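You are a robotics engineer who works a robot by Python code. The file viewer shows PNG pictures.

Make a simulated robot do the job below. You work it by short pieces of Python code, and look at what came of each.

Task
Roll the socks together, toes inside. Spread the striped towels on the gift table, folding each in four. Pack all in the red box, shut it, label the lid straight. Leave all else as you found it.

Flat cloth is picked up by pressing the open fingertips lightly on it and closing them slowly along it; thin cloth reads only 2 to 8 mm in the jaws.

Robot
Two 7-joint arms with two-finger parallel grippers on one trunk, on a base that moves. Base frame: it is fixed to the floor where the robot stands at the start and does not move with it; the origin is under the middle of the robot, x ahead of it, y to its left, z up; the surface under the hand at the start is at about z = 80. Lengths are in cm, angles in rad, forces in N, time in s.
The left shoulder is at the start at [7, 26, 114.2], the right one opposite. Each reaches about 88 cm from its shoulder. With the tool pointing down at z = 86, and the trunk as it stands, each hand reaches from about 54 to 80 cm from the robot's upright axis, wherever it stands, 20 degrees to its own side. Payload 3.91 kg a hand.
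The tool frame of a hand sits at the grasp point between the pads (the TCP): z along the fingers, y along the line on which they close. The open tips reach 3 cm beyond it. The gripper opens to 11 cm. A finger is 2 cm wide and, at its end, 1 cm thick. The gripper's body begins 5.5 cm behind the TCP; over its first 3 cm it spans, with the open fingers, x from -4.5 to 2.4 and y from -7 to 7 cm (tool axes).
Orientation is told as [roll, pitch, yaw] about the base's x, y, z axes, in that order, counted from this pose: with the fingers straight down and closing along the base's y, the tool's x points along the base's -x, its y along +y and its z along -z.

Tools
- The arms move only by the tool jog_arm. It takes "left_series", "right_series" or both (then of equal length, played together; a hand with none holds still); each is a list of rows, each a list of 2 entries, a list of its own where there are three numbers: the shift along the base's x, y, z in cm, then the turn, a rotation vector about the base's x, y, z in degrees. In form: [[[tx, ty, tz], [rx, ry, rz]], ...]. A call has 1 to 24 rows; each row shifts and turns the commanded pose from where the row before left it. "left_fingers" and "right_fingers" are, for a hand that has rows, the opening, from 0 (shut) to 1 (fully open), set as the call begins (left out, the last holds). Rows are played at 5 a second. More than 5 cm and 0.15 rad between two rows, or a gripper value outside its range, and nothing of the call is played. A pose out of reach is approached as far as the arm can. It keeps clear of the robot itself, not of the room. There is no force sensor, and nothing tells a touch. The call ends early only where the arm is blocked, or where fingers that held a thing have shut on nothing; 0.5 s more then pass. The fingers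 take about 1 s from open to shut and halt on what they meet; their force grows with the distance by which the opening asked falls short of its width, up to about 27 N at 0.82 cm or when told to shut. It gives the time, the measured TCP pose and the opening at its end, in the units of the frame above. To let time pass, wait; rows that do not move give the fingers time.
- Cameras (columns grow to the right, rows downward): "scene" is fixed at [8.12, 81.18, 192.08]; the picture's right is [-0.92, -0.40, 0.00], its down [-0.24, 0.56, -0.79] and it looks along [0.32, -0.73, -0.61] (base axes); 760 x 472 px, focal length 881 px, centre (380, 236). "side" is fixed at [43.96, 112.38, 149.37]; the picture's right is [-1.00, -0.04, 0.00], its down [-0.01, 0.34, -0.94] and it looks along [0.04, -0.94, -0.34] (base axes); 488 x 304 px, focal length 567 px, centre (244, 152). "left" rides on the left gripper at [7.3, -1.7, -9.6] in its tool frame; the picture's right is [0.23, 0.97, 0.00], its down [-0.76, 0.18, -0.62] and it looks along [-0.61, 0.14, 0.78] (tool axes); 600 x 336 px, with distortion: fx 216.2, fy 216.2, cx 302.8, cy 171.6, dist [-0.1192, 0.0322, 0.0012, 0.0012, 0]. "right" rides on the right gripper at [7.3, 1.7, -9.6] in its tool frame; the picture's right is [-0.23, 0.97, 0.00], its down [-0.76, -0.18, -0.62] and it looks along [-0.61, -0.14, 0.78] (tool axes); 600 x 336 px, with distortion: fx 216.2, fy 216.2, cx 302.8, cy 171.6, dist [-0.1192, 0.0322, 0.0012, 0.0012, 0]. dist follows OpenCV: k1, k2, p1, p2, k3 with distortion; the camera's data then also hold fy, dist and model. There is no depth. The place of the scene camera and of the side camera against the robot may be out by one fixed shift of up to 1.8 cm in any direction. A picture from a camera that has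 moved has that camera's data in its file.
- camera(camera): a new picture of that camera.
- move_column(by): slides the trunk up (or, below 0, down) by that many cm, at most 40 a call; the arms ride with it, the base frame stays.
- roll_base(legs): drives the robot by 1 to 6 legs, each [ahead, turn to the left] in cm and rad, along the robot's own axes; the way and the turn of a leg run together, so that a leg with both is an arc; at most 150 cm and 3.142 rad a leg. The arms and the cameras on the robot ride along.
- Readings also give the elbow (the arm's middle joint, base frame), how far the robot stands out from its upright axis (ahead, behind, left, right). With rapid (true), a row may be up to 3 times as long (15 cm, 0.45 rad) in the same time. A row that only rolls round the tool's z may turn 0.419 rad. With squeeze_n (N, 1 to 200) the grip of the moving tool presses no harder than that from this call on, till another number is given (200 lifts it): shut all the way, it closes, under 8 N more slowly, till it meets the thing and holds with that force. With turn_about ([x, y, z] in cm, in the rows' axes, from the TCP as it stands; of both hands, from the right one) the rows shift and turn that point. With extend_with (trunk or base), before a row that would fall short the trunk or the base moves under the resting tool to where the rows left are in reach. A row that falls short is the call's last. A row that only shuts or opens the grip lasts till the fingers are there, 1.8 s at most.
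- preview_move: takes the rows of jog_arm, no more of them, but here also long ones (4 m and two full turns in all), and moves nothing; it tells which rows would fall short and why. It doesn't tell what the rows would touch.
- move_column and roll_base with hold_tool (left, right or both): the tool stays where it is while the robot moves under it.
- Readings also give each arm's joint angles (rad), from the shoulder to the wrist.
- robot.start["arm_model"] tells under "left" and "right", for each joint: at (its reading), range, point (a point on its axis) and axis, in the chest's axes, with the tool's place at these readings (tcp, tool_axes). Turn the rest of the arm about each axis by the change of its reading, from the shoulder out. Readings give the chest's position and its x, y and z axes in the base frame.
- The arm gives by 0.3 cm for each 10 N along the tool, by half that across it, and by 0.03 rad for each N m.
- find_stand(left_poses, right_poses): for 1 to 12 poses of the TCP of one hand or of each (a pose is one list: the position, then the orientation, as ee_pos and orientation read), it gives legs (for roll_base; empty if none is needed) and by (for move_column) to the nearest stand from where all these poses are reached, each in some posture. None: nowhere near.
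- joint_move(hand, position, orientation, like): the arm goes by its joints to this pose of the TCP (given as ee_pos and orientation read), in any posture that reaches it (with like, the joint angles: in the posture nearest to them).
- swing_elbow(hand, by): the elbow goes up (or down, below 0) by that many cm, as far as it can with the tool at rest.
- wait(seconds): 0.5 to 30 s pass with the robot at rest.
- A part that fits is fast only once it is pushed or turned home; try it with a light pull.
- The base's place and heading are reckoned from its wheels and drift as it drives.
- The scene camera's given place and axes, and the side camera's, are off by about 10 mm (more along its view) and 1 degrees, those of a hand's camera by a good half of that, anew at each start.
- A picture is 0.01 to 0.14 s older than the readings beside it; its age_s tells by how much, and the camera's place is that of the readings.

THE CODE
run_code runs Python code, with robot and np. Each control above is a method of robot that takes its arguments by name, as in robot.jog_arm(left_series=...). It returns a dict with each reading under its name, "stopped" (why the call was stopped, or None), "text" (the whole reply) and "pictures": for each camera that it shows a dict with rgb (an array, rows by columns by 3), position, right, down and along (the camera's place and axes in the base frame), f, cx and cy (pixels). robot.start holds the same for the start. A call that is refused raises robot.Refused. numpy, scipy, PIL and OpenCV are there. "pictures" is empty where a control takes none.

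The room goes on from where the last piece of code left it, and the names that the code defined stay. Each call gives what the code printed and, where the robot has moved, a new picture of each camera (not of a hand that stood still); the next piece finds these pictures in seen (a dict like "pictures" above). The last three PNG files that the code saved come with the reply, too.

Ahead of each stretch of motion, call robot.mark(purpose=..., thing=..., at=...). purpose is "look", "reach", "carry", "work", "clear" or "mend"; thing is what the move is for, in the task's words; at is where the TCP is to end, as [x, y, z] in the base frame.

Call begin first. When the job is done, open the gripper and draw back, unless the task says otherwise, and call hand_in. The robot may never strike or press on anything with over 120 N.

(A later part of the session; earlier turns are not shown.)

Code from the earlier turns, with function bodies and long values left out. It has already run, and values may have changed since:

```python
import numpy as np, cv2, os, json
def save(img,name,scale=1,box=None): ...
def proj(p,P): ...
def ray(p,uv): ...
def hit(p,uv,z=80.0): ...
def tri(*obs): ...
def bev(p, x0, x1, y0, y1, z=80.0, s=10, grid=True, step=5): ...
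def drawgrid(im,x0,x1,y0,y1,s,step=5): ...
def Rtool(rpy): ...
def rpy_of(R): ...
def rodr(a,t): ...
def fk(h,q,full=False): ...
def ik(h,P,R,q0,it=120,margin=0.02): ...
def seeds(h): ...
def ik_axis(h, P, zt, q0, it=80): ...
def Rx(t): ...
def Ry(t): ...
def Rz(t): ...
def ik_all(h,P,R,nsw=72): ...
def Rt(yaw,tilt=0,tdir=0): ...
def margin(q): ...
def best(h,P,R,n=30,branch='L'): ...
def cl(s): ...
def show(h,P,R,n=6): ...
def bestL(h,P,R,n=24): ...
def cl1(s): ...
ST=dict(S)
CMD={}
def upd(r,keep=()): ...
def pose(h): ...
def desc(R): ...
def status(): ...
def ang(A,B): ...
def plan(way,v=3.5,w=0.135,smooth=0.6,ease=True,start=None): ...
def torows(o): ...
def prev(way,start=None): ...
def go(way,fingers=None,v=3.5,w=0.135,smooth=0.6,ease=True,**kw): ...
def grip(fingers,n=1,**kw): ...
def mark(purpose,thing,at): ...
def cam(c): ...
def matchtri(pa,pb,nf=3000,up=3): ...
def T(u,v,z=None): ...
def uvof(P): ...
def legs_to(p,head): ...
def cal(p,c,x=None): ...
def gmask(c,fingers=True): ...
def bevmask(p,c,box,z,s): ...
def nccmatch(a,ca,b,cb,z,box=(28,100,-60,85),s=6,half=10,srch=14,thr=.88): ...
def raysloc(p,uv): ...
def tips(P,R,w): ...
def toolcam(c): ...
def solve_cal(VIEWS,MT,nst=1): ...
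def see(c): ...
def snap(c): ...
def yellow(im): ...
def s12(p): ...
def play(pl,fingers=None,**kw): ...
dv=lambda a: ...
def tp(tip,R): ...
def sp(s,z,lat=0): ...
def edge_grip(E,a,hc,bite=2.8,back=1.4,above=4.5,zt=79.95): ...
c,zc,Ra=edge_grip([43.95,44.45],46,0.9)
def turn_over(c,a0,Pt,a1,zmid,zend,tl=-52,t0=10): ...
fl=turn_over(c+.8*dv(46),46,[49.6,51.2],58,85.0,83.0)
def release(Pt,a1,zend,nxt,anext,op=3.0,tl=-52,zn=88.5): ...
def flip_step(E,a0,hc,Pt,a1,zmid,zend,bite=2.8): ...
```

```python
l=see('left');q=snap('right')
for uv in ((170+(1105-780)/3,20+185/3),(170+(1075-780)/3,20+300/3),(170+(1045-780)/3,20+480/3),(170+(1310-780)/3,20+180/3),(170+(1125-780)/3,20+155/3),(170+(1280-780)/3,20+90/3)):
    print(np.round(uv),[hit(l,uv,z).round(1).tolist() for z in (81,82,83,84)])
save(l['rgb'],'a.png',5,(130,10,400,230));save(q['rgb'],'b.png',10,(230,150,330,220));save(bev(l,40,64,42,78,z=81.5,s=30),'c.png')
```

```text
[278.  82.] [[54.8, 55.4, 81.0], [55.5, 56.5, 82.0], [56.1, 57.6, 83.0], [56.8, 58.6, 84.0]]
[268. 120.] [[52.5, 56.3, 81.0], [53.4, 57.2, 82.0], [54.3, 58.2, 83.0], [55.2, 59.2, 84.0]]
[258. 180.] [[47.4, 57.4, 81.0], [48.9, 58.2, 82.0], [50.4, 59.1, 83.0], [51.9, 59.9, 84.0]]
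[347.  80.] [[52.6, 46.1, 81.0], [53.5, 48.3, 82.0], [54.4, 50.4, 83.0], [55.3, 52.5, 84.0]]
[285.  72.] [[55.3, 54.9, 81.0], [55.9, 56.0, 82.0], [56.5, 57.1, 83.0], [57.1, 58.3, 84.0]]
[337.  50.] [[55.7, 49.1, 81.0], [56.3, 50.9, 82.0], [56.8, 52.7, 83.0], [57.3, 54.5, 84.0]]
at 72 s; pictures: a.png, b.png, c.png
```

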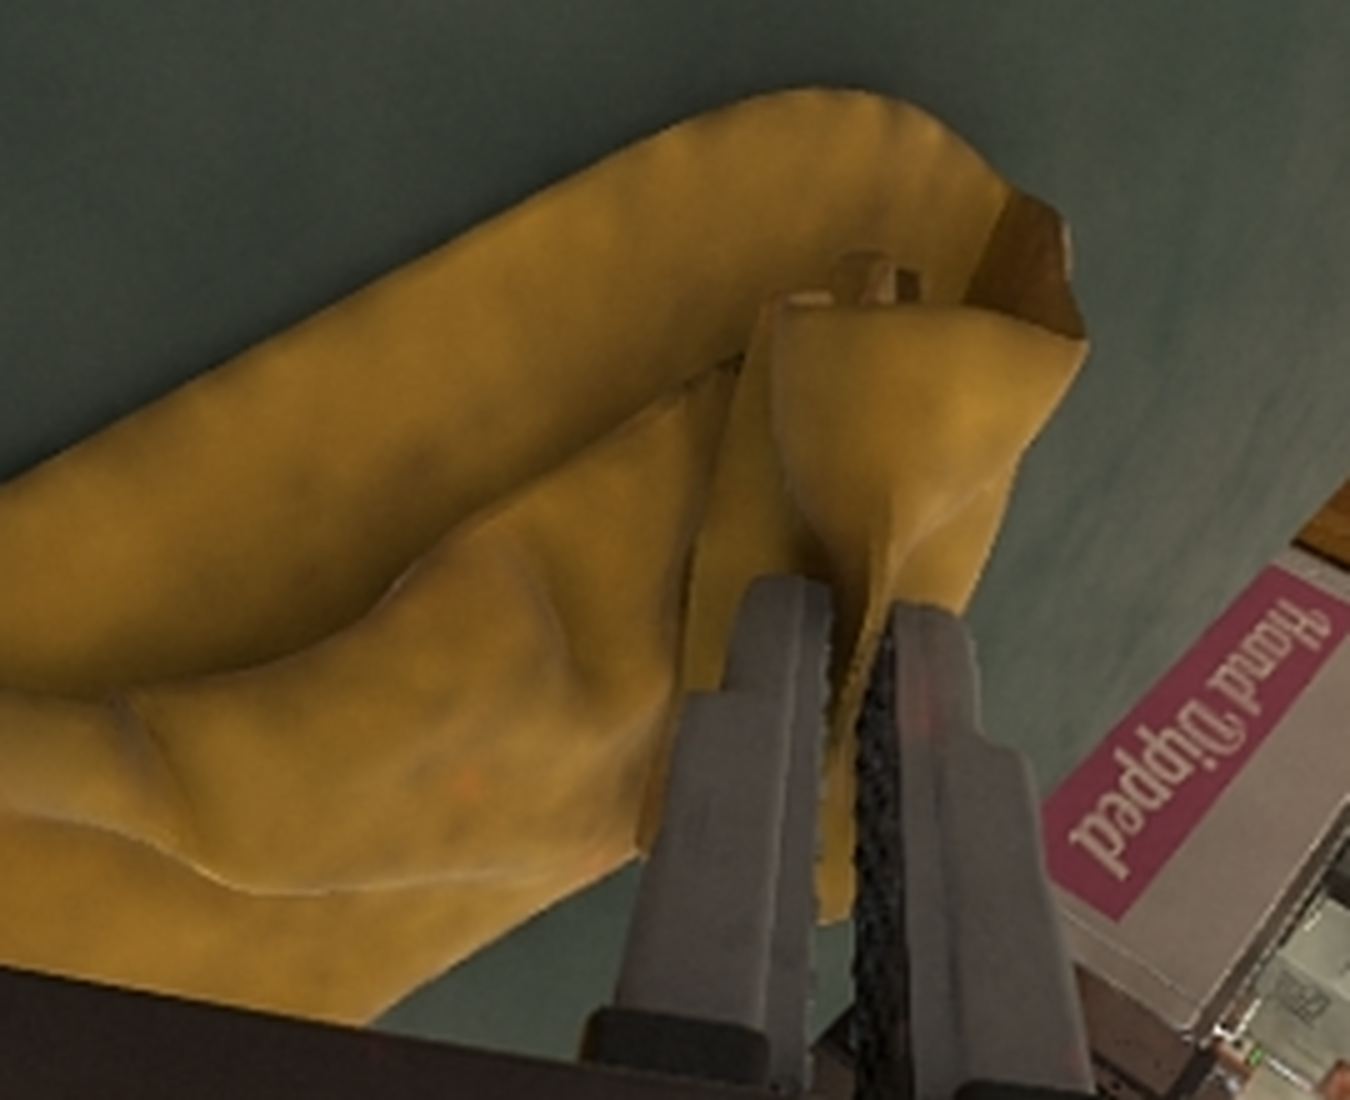

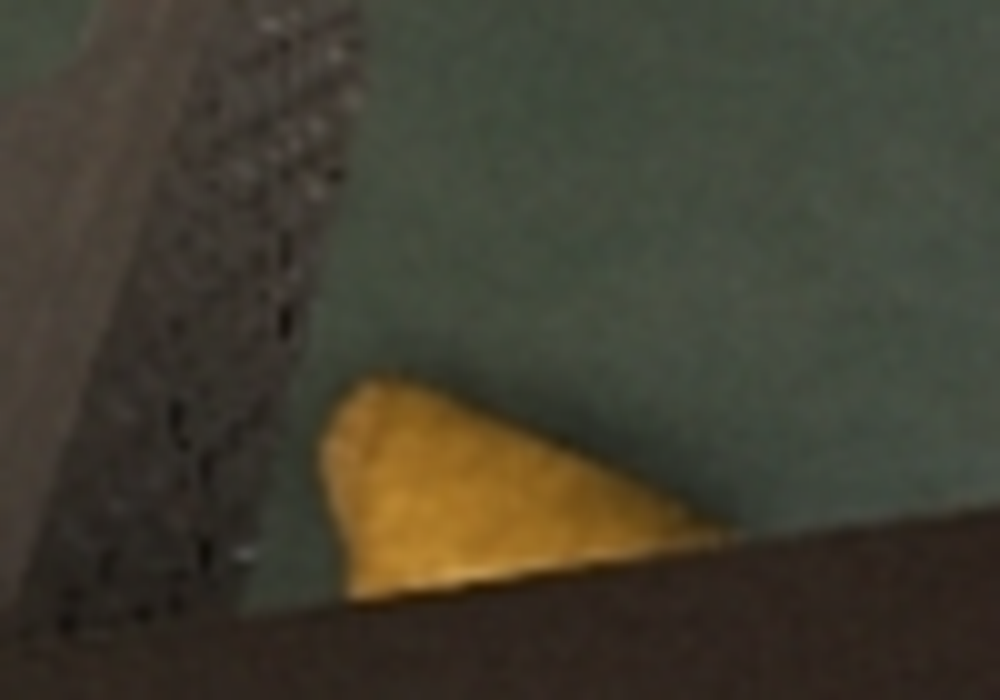

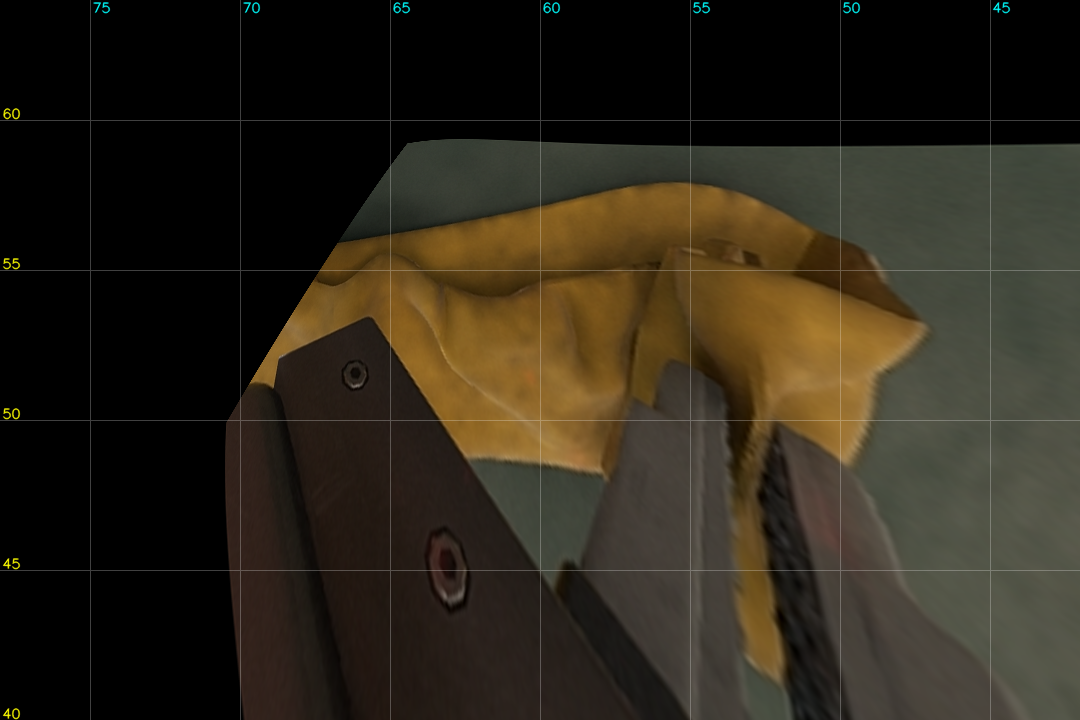

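```python
go({'left':[tp([52.2,57.5,83.7],Rt(174,-52,84)),tp([52.3,59.0,83.0],Rt(177,-52,87))]},v=1.2);status()
l=snap('left');save(l['rgb'],'a.png',5,(130,10,400,230))
```

```text
t 72.7 stopped None base [8.84, 30.08, 0.103] chest [8.72, 29.99, 132.11]
  left [52.36, 61.28, 84.81] yaw/tilt/dir [176.8, 52.1, -93.0] grip 0.61 q [1.1, 0.84, -1.85, 1.35, -0.53, 0.67, -1.13]
  right [52.0, 14.0, 104.0] yaw/tilt/dir [112.0, 10.0, 90.0] grip 5.05 q [1.77, 0.66, -1.95, 2.25, -1.1, -0.05, 1.26]
at 73 s; pictures: scene, left, side, a.png
```

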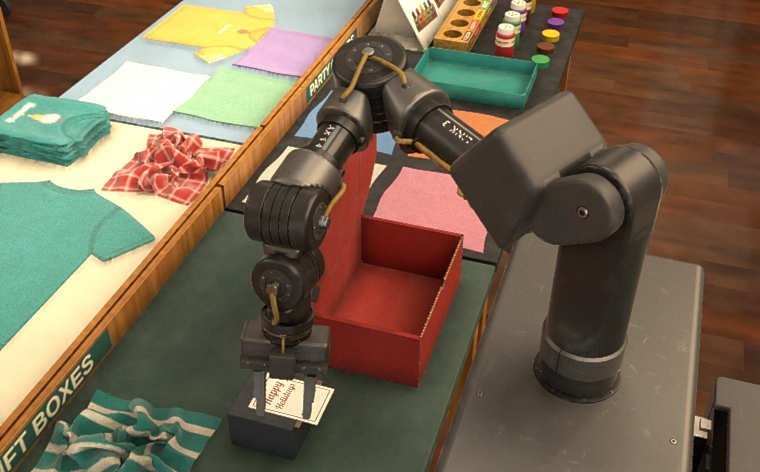

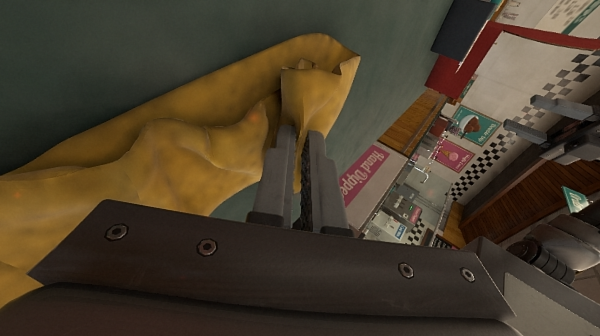

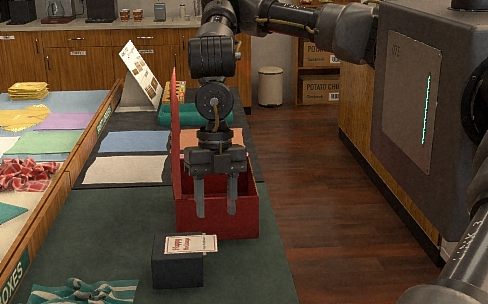

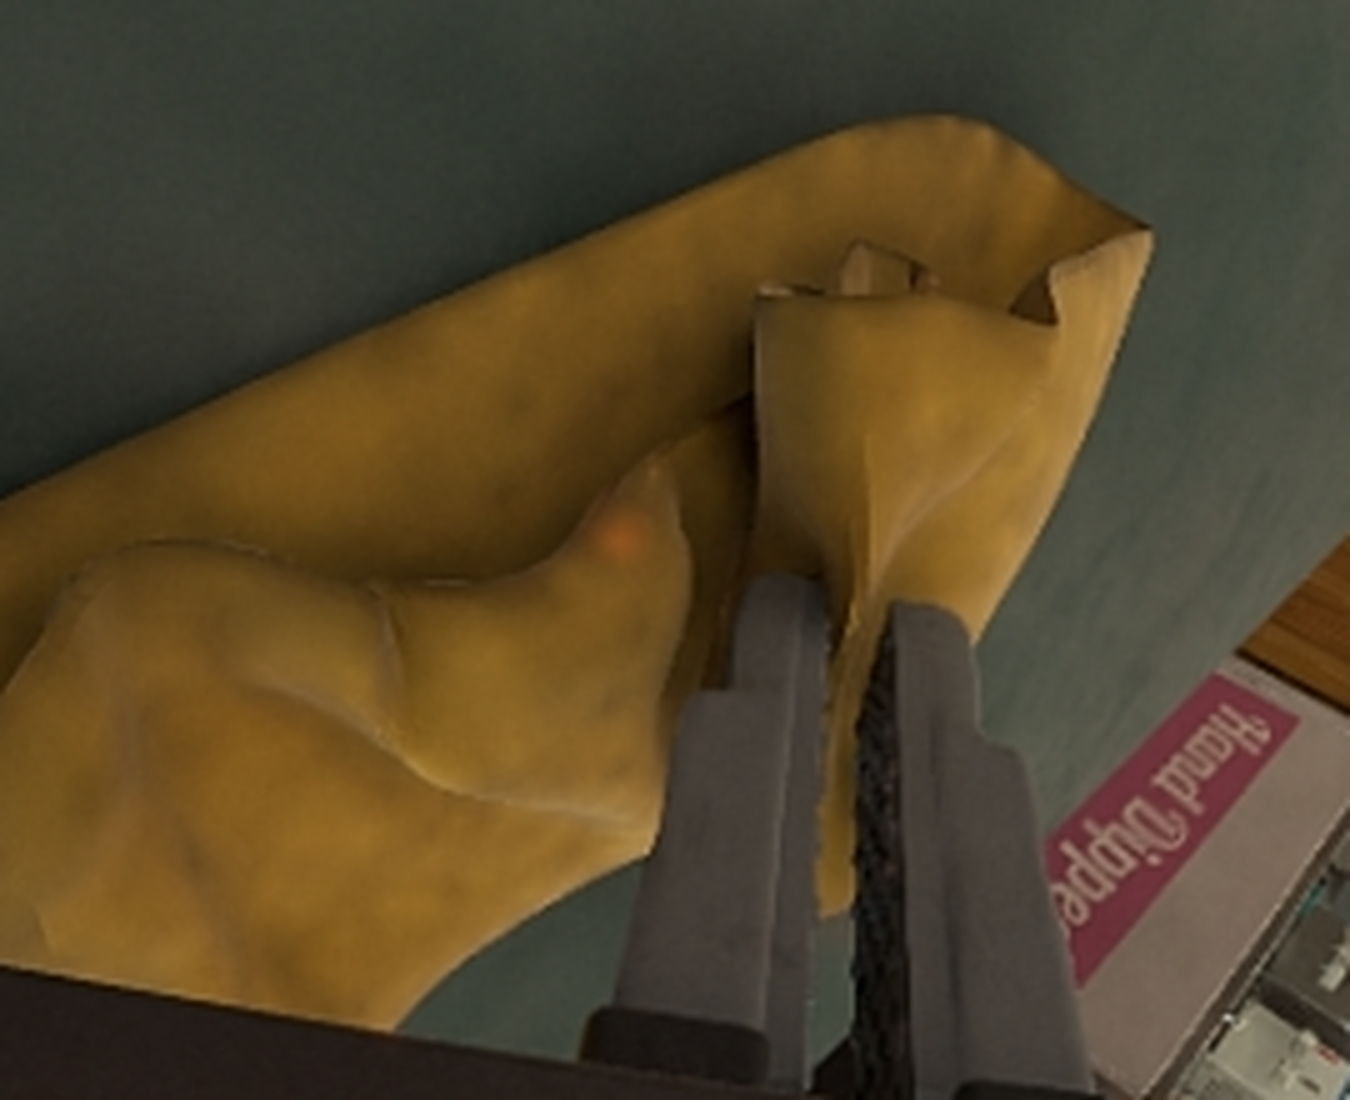

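```python
mark('mend','socks',[52.3,60,88])
go({'left':[tp([52.2,57.0,86.5],Rt(177,-58,87))]},v=1.5);status()
l=snap('left');save(l['rgb'],'a.png',5,(130,10,400,230));save(cam('right')['rgb'],'b.png',10,(230,150,330,220))
```

```text
t 73.9 stopped None base [8.84, 30.08, 0.103] chest [8.73, 29.99, 132.11]
  left [52.31, 59.48, 88.11] yaw/tilt/dir [176.9, 57.9, -93.0] grip 0.61 q [1.09, 0.87, -1.8, 1.42, -0.52, 0.72, -1.09]
  right [52.01, 14.01, 104.0] yaw/tilt/dir [112.0, 10.0, 90.0] grip 5.05 q [1.77, 0.66, -1.95, 2.25, -1.1, -0.05, 1.26]
at 75 s; pictures: scene, left, side, a.png, b.png
```

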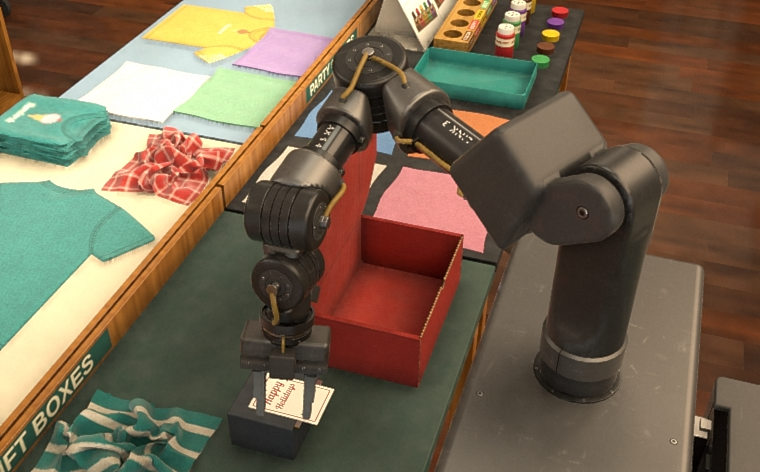

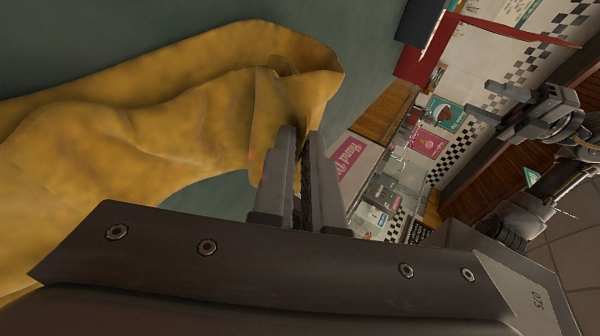

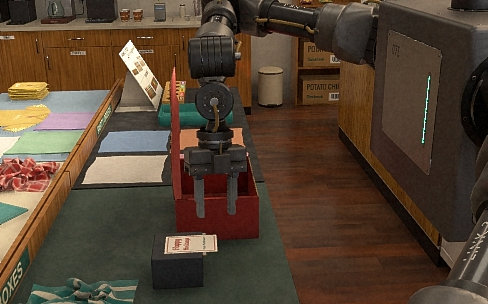

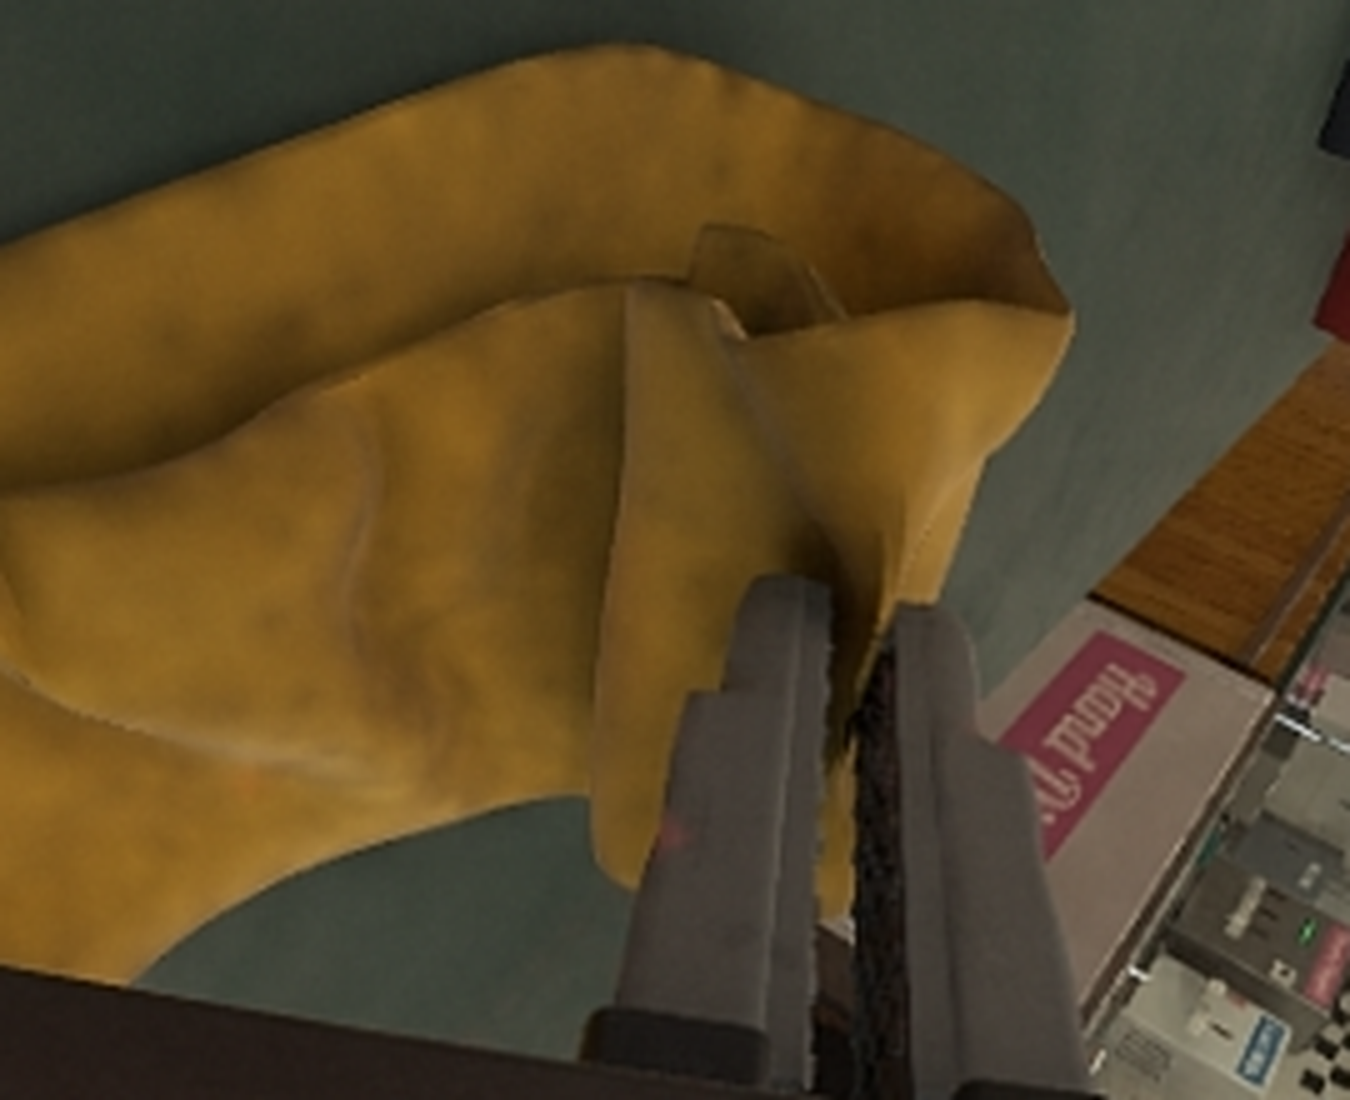

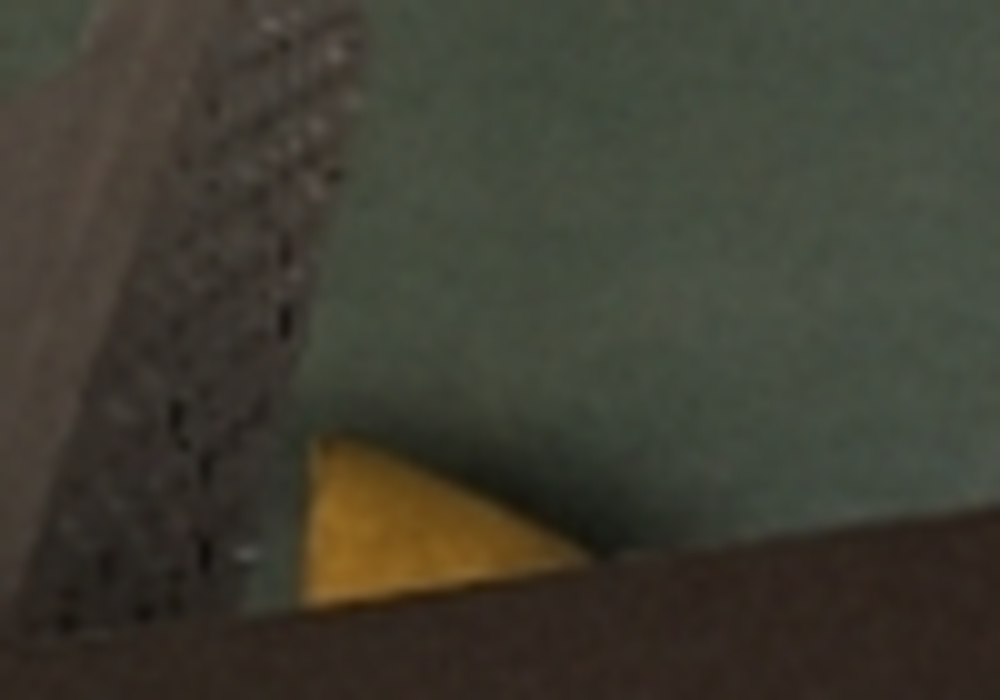

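```python
Rb=Rt(175,-58,85)
go({'left':[tp([51.8,54.2,86.3],Rb),tp([51.8,54.3,84.9],Rb),tp([52.0,56.6,84.3],Rb),tp([52.2,58.2,83.0],Rt(176,-55,86))]},v=1.1,smooth=.5);status()
l=snap('left');save(l['rgb'],'a.png',5,(130,10,400,230))
```

```text
t 76.8 stopped None base [8.84, 30.08, 0.103] chest [8.7, 30.0, 132.11]
  left [52.34, 60.63, 84.71] yaw/tilt/dir [176.1, 54.7, -94.0] grip 0.61 q [1.08, 0.82, -1.84, 1.32, -0.53, 0.73, -1.15]
  right [51.98, 14.01, 104.01] yaw/tilt/dir [112.0, 10.0, 90.0] grip 5.05 q [1.77, 0.66, -1.95, 2.25, -1.1, -0.05, 1.26]
at 77 s; pictures: scene, left, side, a.png
```

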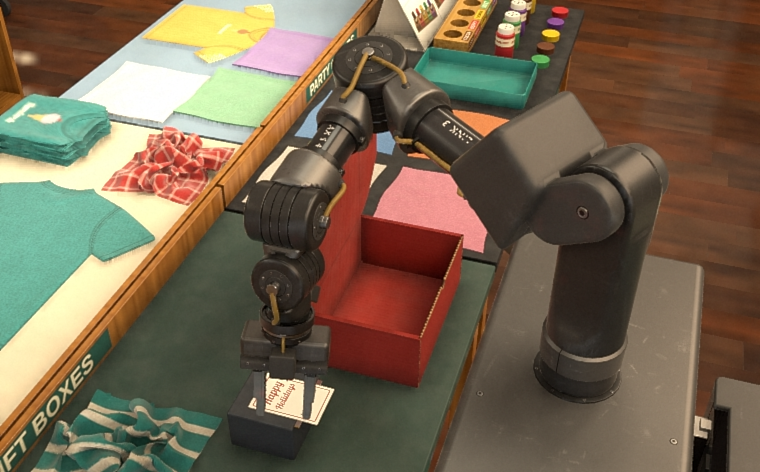

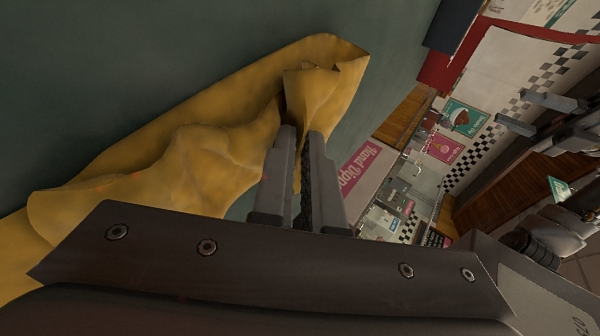

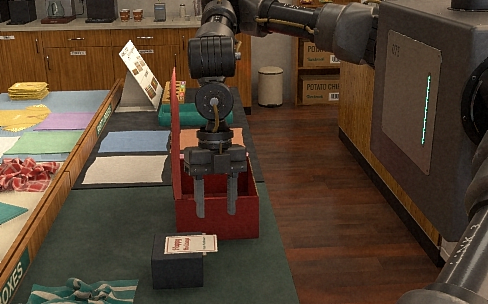

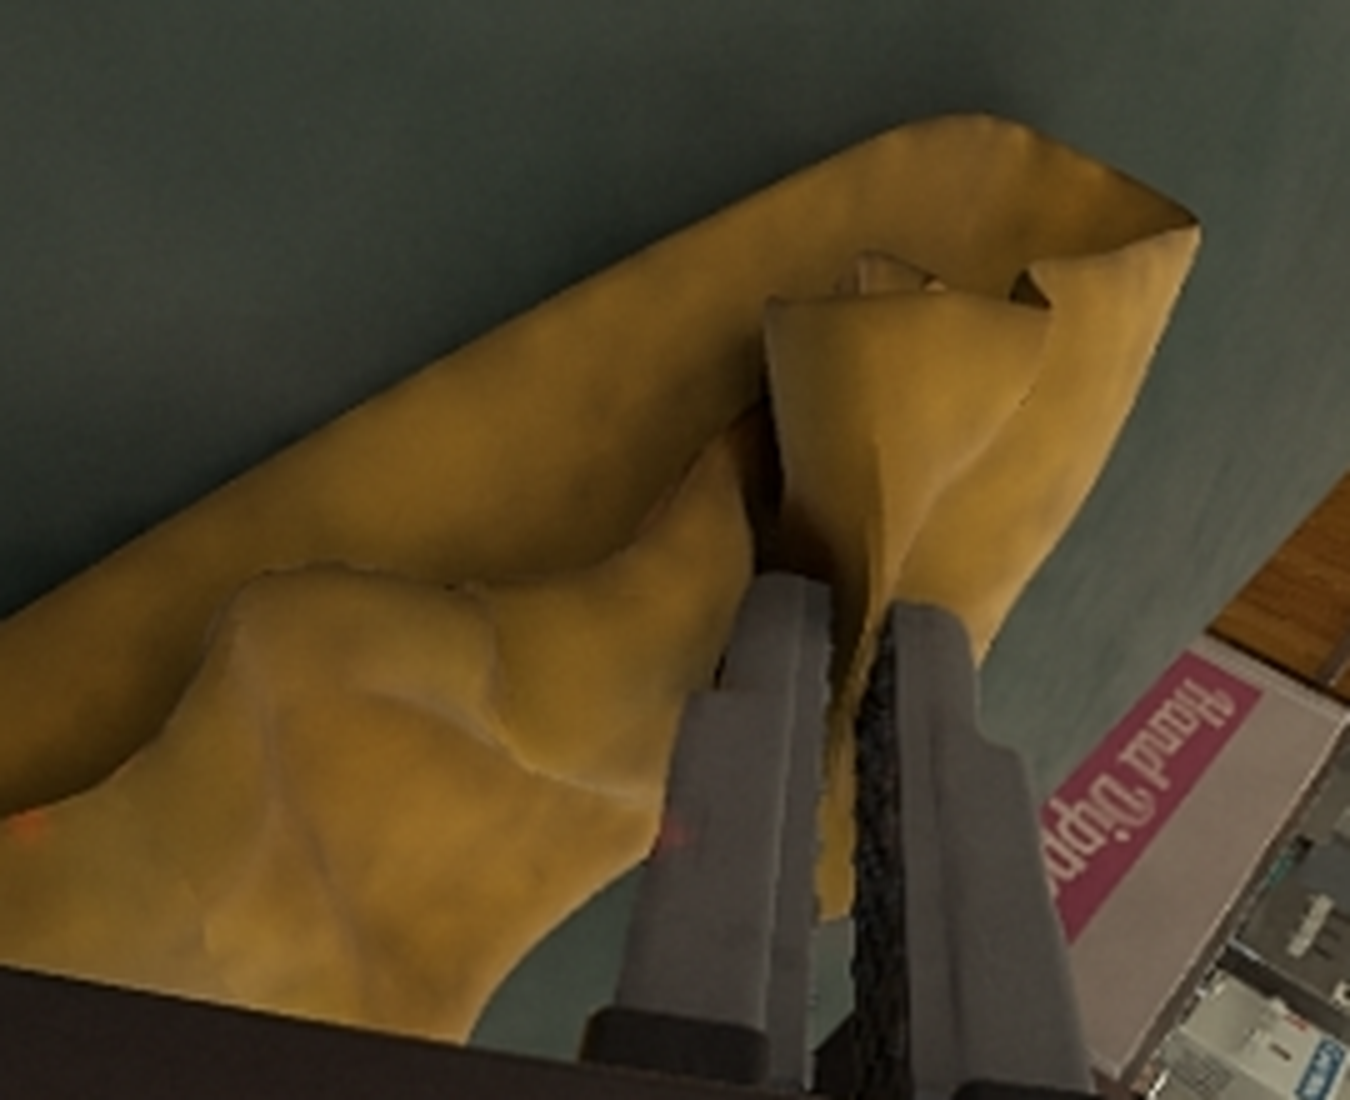

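```python
mark('work','socks',[52.3,56,92])
l=release([52.2,58.2],86,83.0,[52.3,57],86,op=3.4,tl=-55,zn=89)
```

```text
t 79.7 stopped None base [8.84, 30.08, 0.103] chest [8.71, 30.03, 132.18]
  left [52.32, 57.28, 91.96] yaw/tilt/dir [176.1, 6.0, -93.0] grip 3.42 q [1.48, 0.62, -1.96, 1.87, -1.08, -0.15, -0.53]
  right [51.99, 14.04, 104.01] yaw/tilt/dir [112.0, 10.0, 90.0] grip 5.05 q [1.77, 0.66, -1.95, 2.25, -1.1, -0.05, 1.26]
at 80 s; pictures: scene, left, side, a.png, b.png, c.png
```

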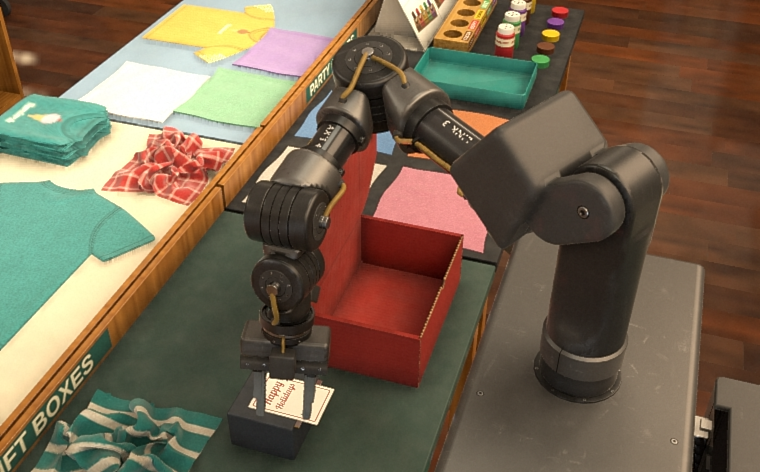

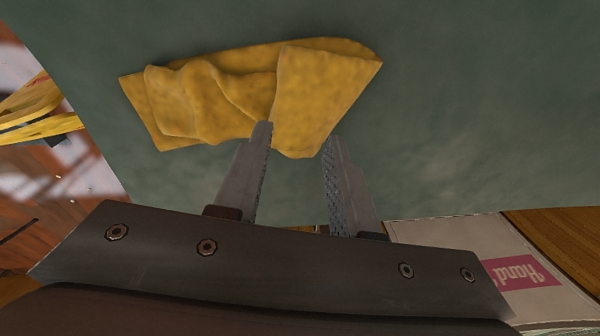

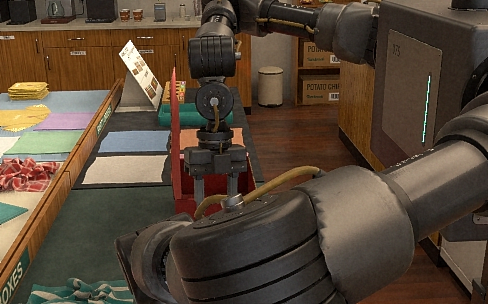

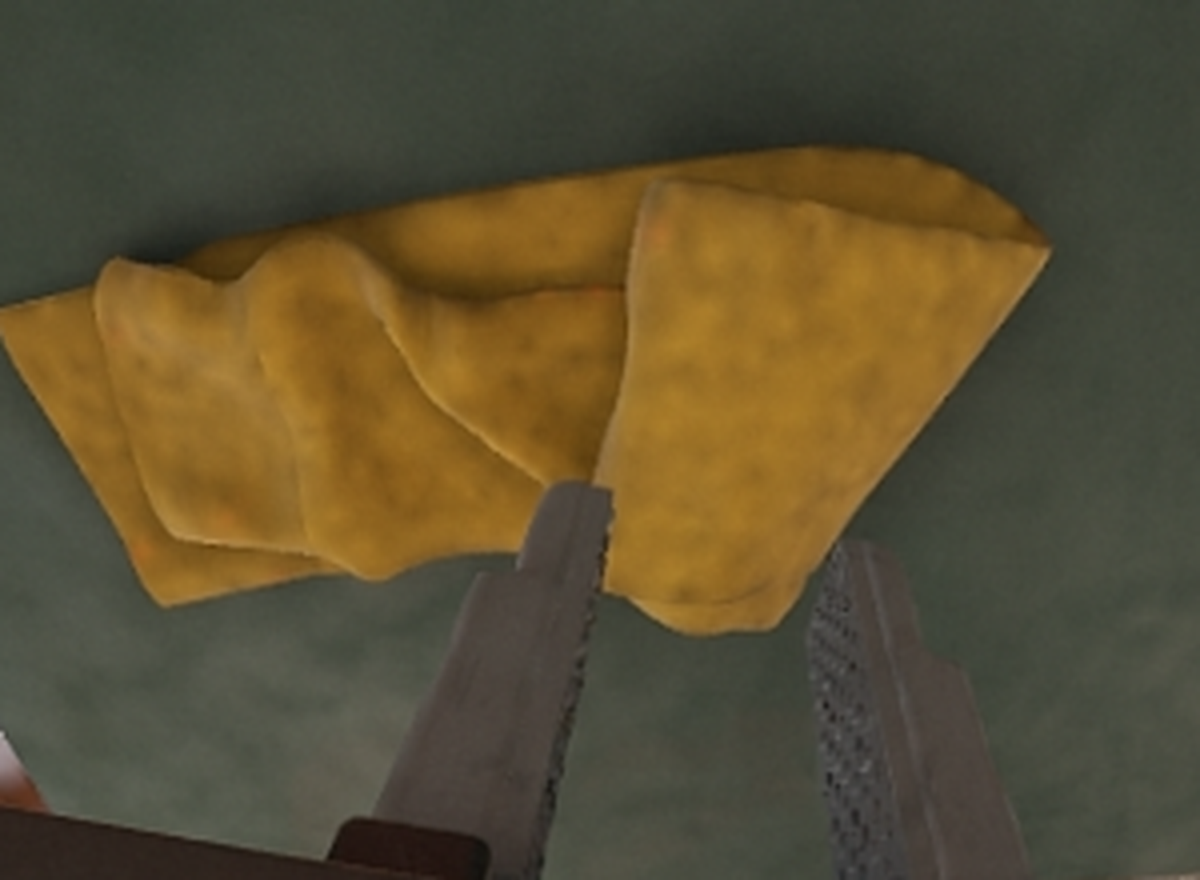

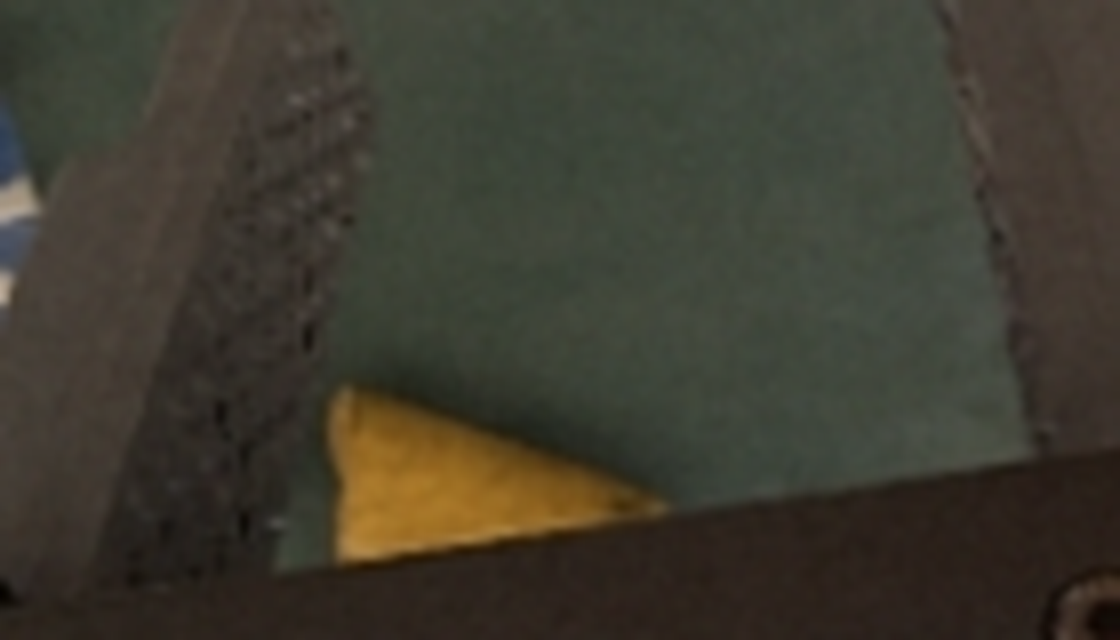

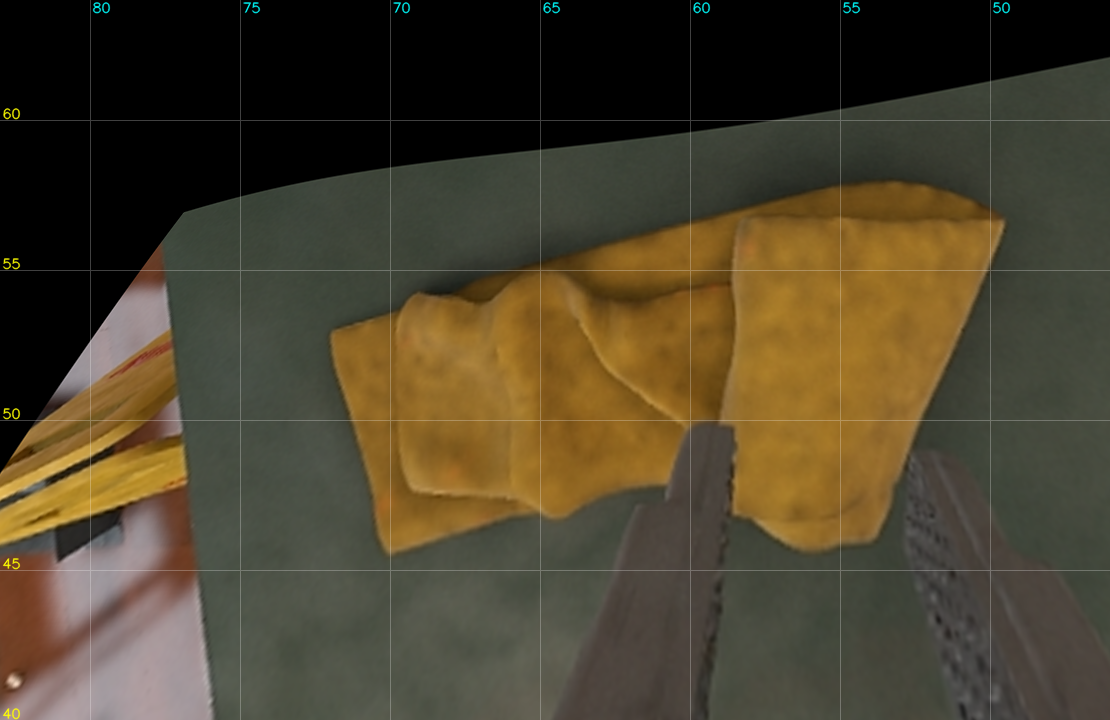

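```python
mark('work','socks',[51,65,85])
c,zc,Ra=edge_grip([51.8,51.8],69,1.5,bite=3.4,back=1.3,above=5)
c2=c+1.0*dv(69)
go({'left':[tp([*c2,zc+.15],Ra)]},fingers={'left':0},v=.25,ease=False,squeeze_n=11)
print('grip',ST['left_grip_width'],(pose('left')[0]-CMD['left'][0]).round(2),c2)
save(cam('left')['rgb'],'a.png',4,(150,10,450,230))
```

```text
press [ 0.01 -0.08  0.3 ]
grip 0.78 [ 0.03 -0.12  0.28] [52.5346543  53.71383987]
at 85 s; pictures: scene, left, side, a.png
```

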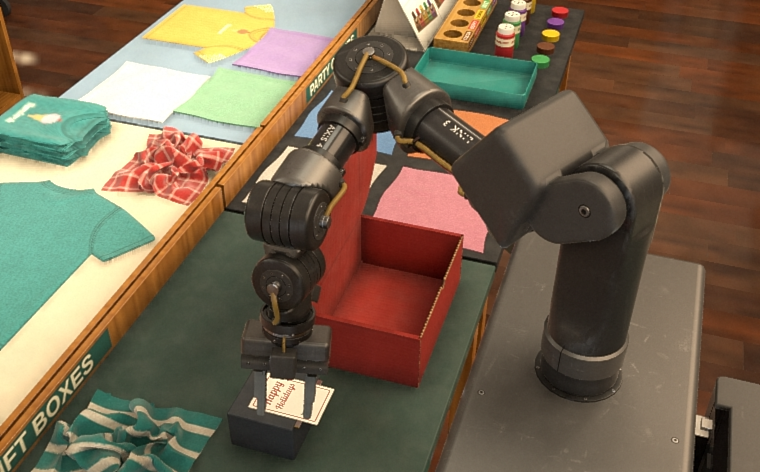

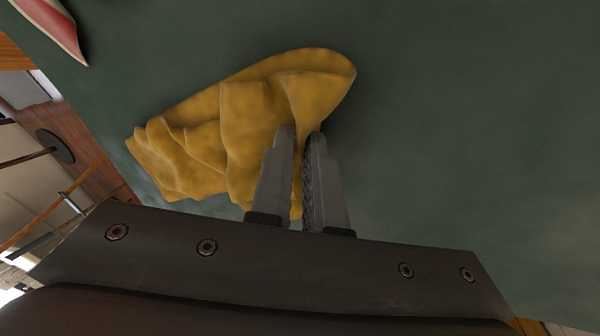

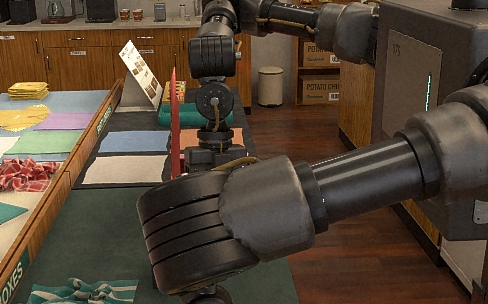

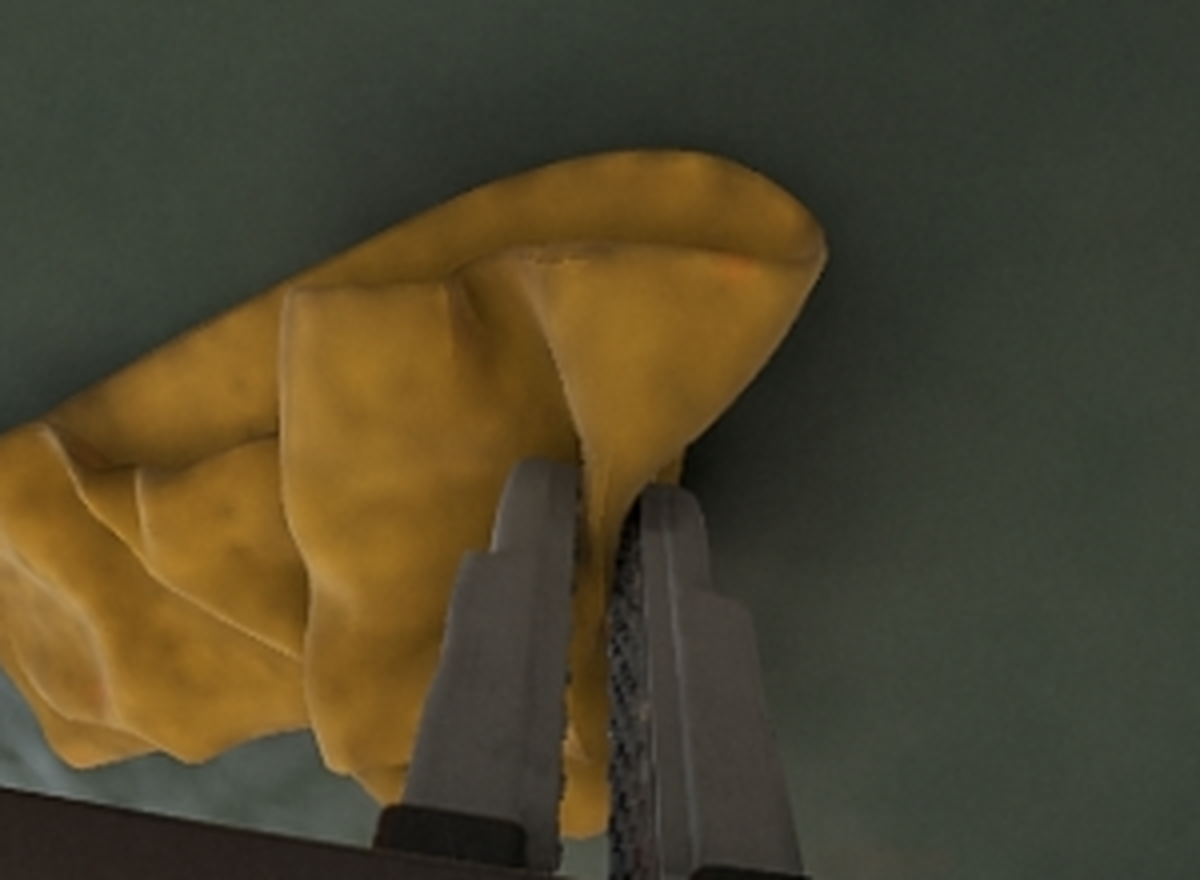

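```python
fl=[tp([52.5,54.0,84.2],Rt(162,-6,72)),tp([52.3,56.4,86.3],Rt(174,-32,84)),tp([51.8,60.0,85.9],Rt(186,-48,96)),tp([51.1,62.8,83.5],Rt(192,-55,102))]
if 'every row' in prev({'left':fl}):
    go({'left':fl},fingers={'left':0},v=2.0,squeeze_n=12);status()
    save(cam('left')['rgb'],'a.png',5,(130,10,400,230))
```

```text
preview: every row is in reach
t 88.0 stopped None base [8.84, 30.08, 0.103] chest [8.73, 29.98, 132.16]
  left [50.6, 65.16, 85.23] yaw/tilt/dir [-168.0, 54.8, -78.0] grip 0.64 q [1.0, 1.01, -1.84, 1.48, -0.28, 0.6, -0.94]
  right [52.01, 13.99, 104.0] yaw/tilt/dir [112.0, 10.0, 90.0] grip 5.05 q [1.77, 0.66, -1.95, 2.25, -1.1, -0.05, 1.26]
at 88 s; pictures: scene, left, side, a.png
```

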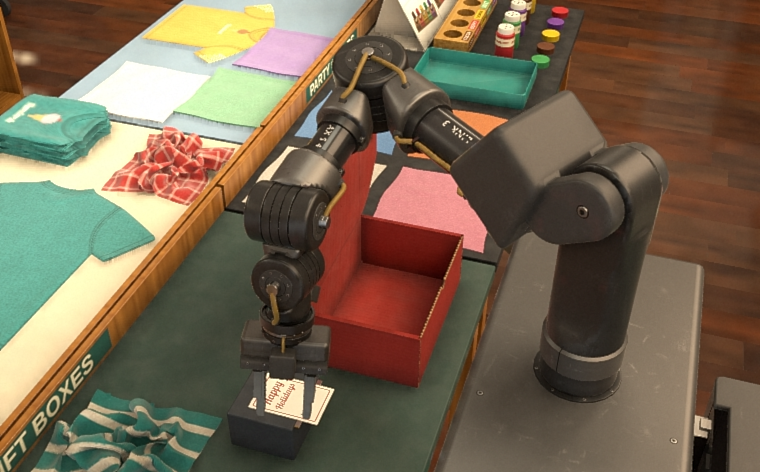

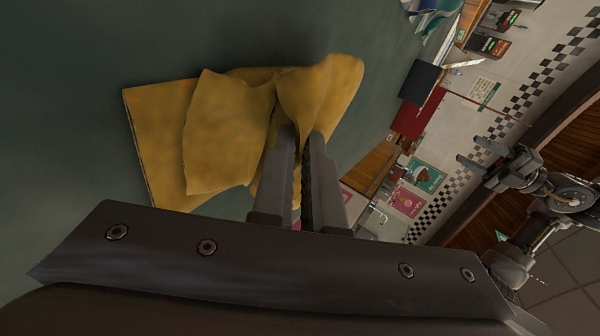

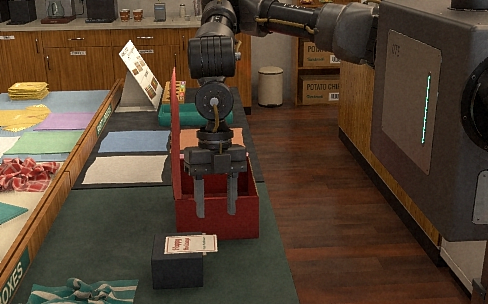

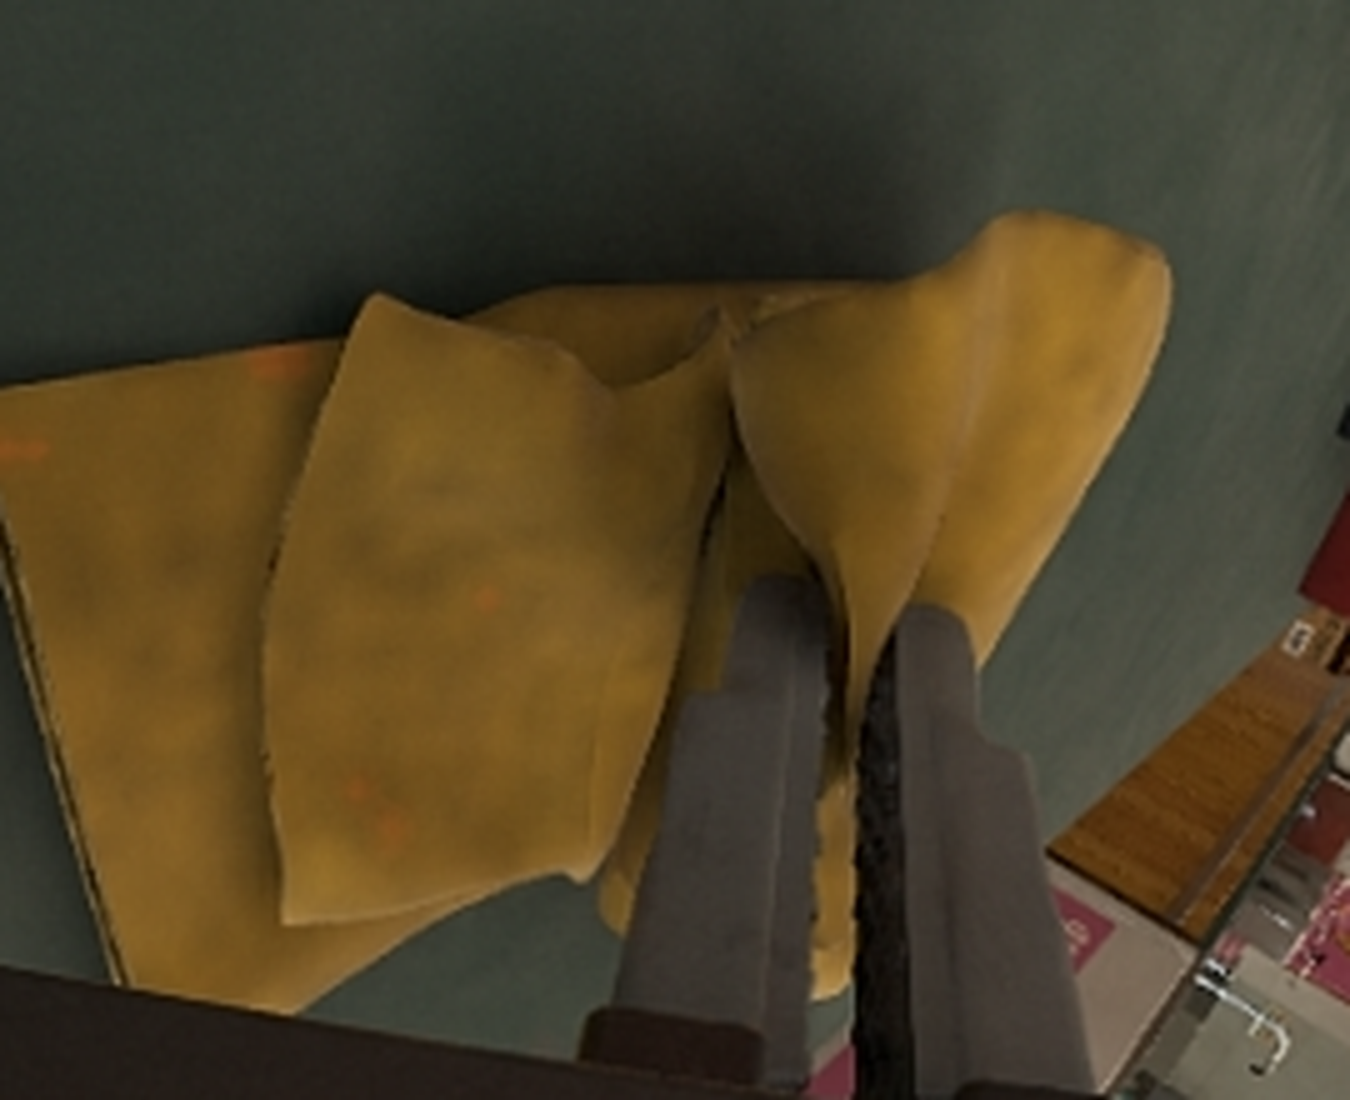

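```python
go({'left':[tp([50.8,64.2,83.6],Rt(192,-55,102))]},v=.8,ease=False)
l=release([50.8,64.2],102,83.6,[51.3,62.5],100,op=3.4,tl=-55,zn=89.5)
```

```text
t 91.7 stopped None base [8.84, 30.08, 0.103] chest [8.72, 29.99, 132.05]
  left [51.25, 62.73, 92.52] yaw/tilt/dir [-169.8, 5.8, -80.0] grip 3.45 q [1.49, 0.77, -1.96, 1.91, -1.08, -0.16, -0.39]
  right [52.0, 14.01, 104.0] yaw/tilt/dir [112.0, 10.0, 90.0] grip 5.05 q [1.77, 0.66, -1.95, 2.25, -1.1, -0.05, 1.26]
at 92 s; pictures: scene, left, side, a.png, b.png, c.png
```

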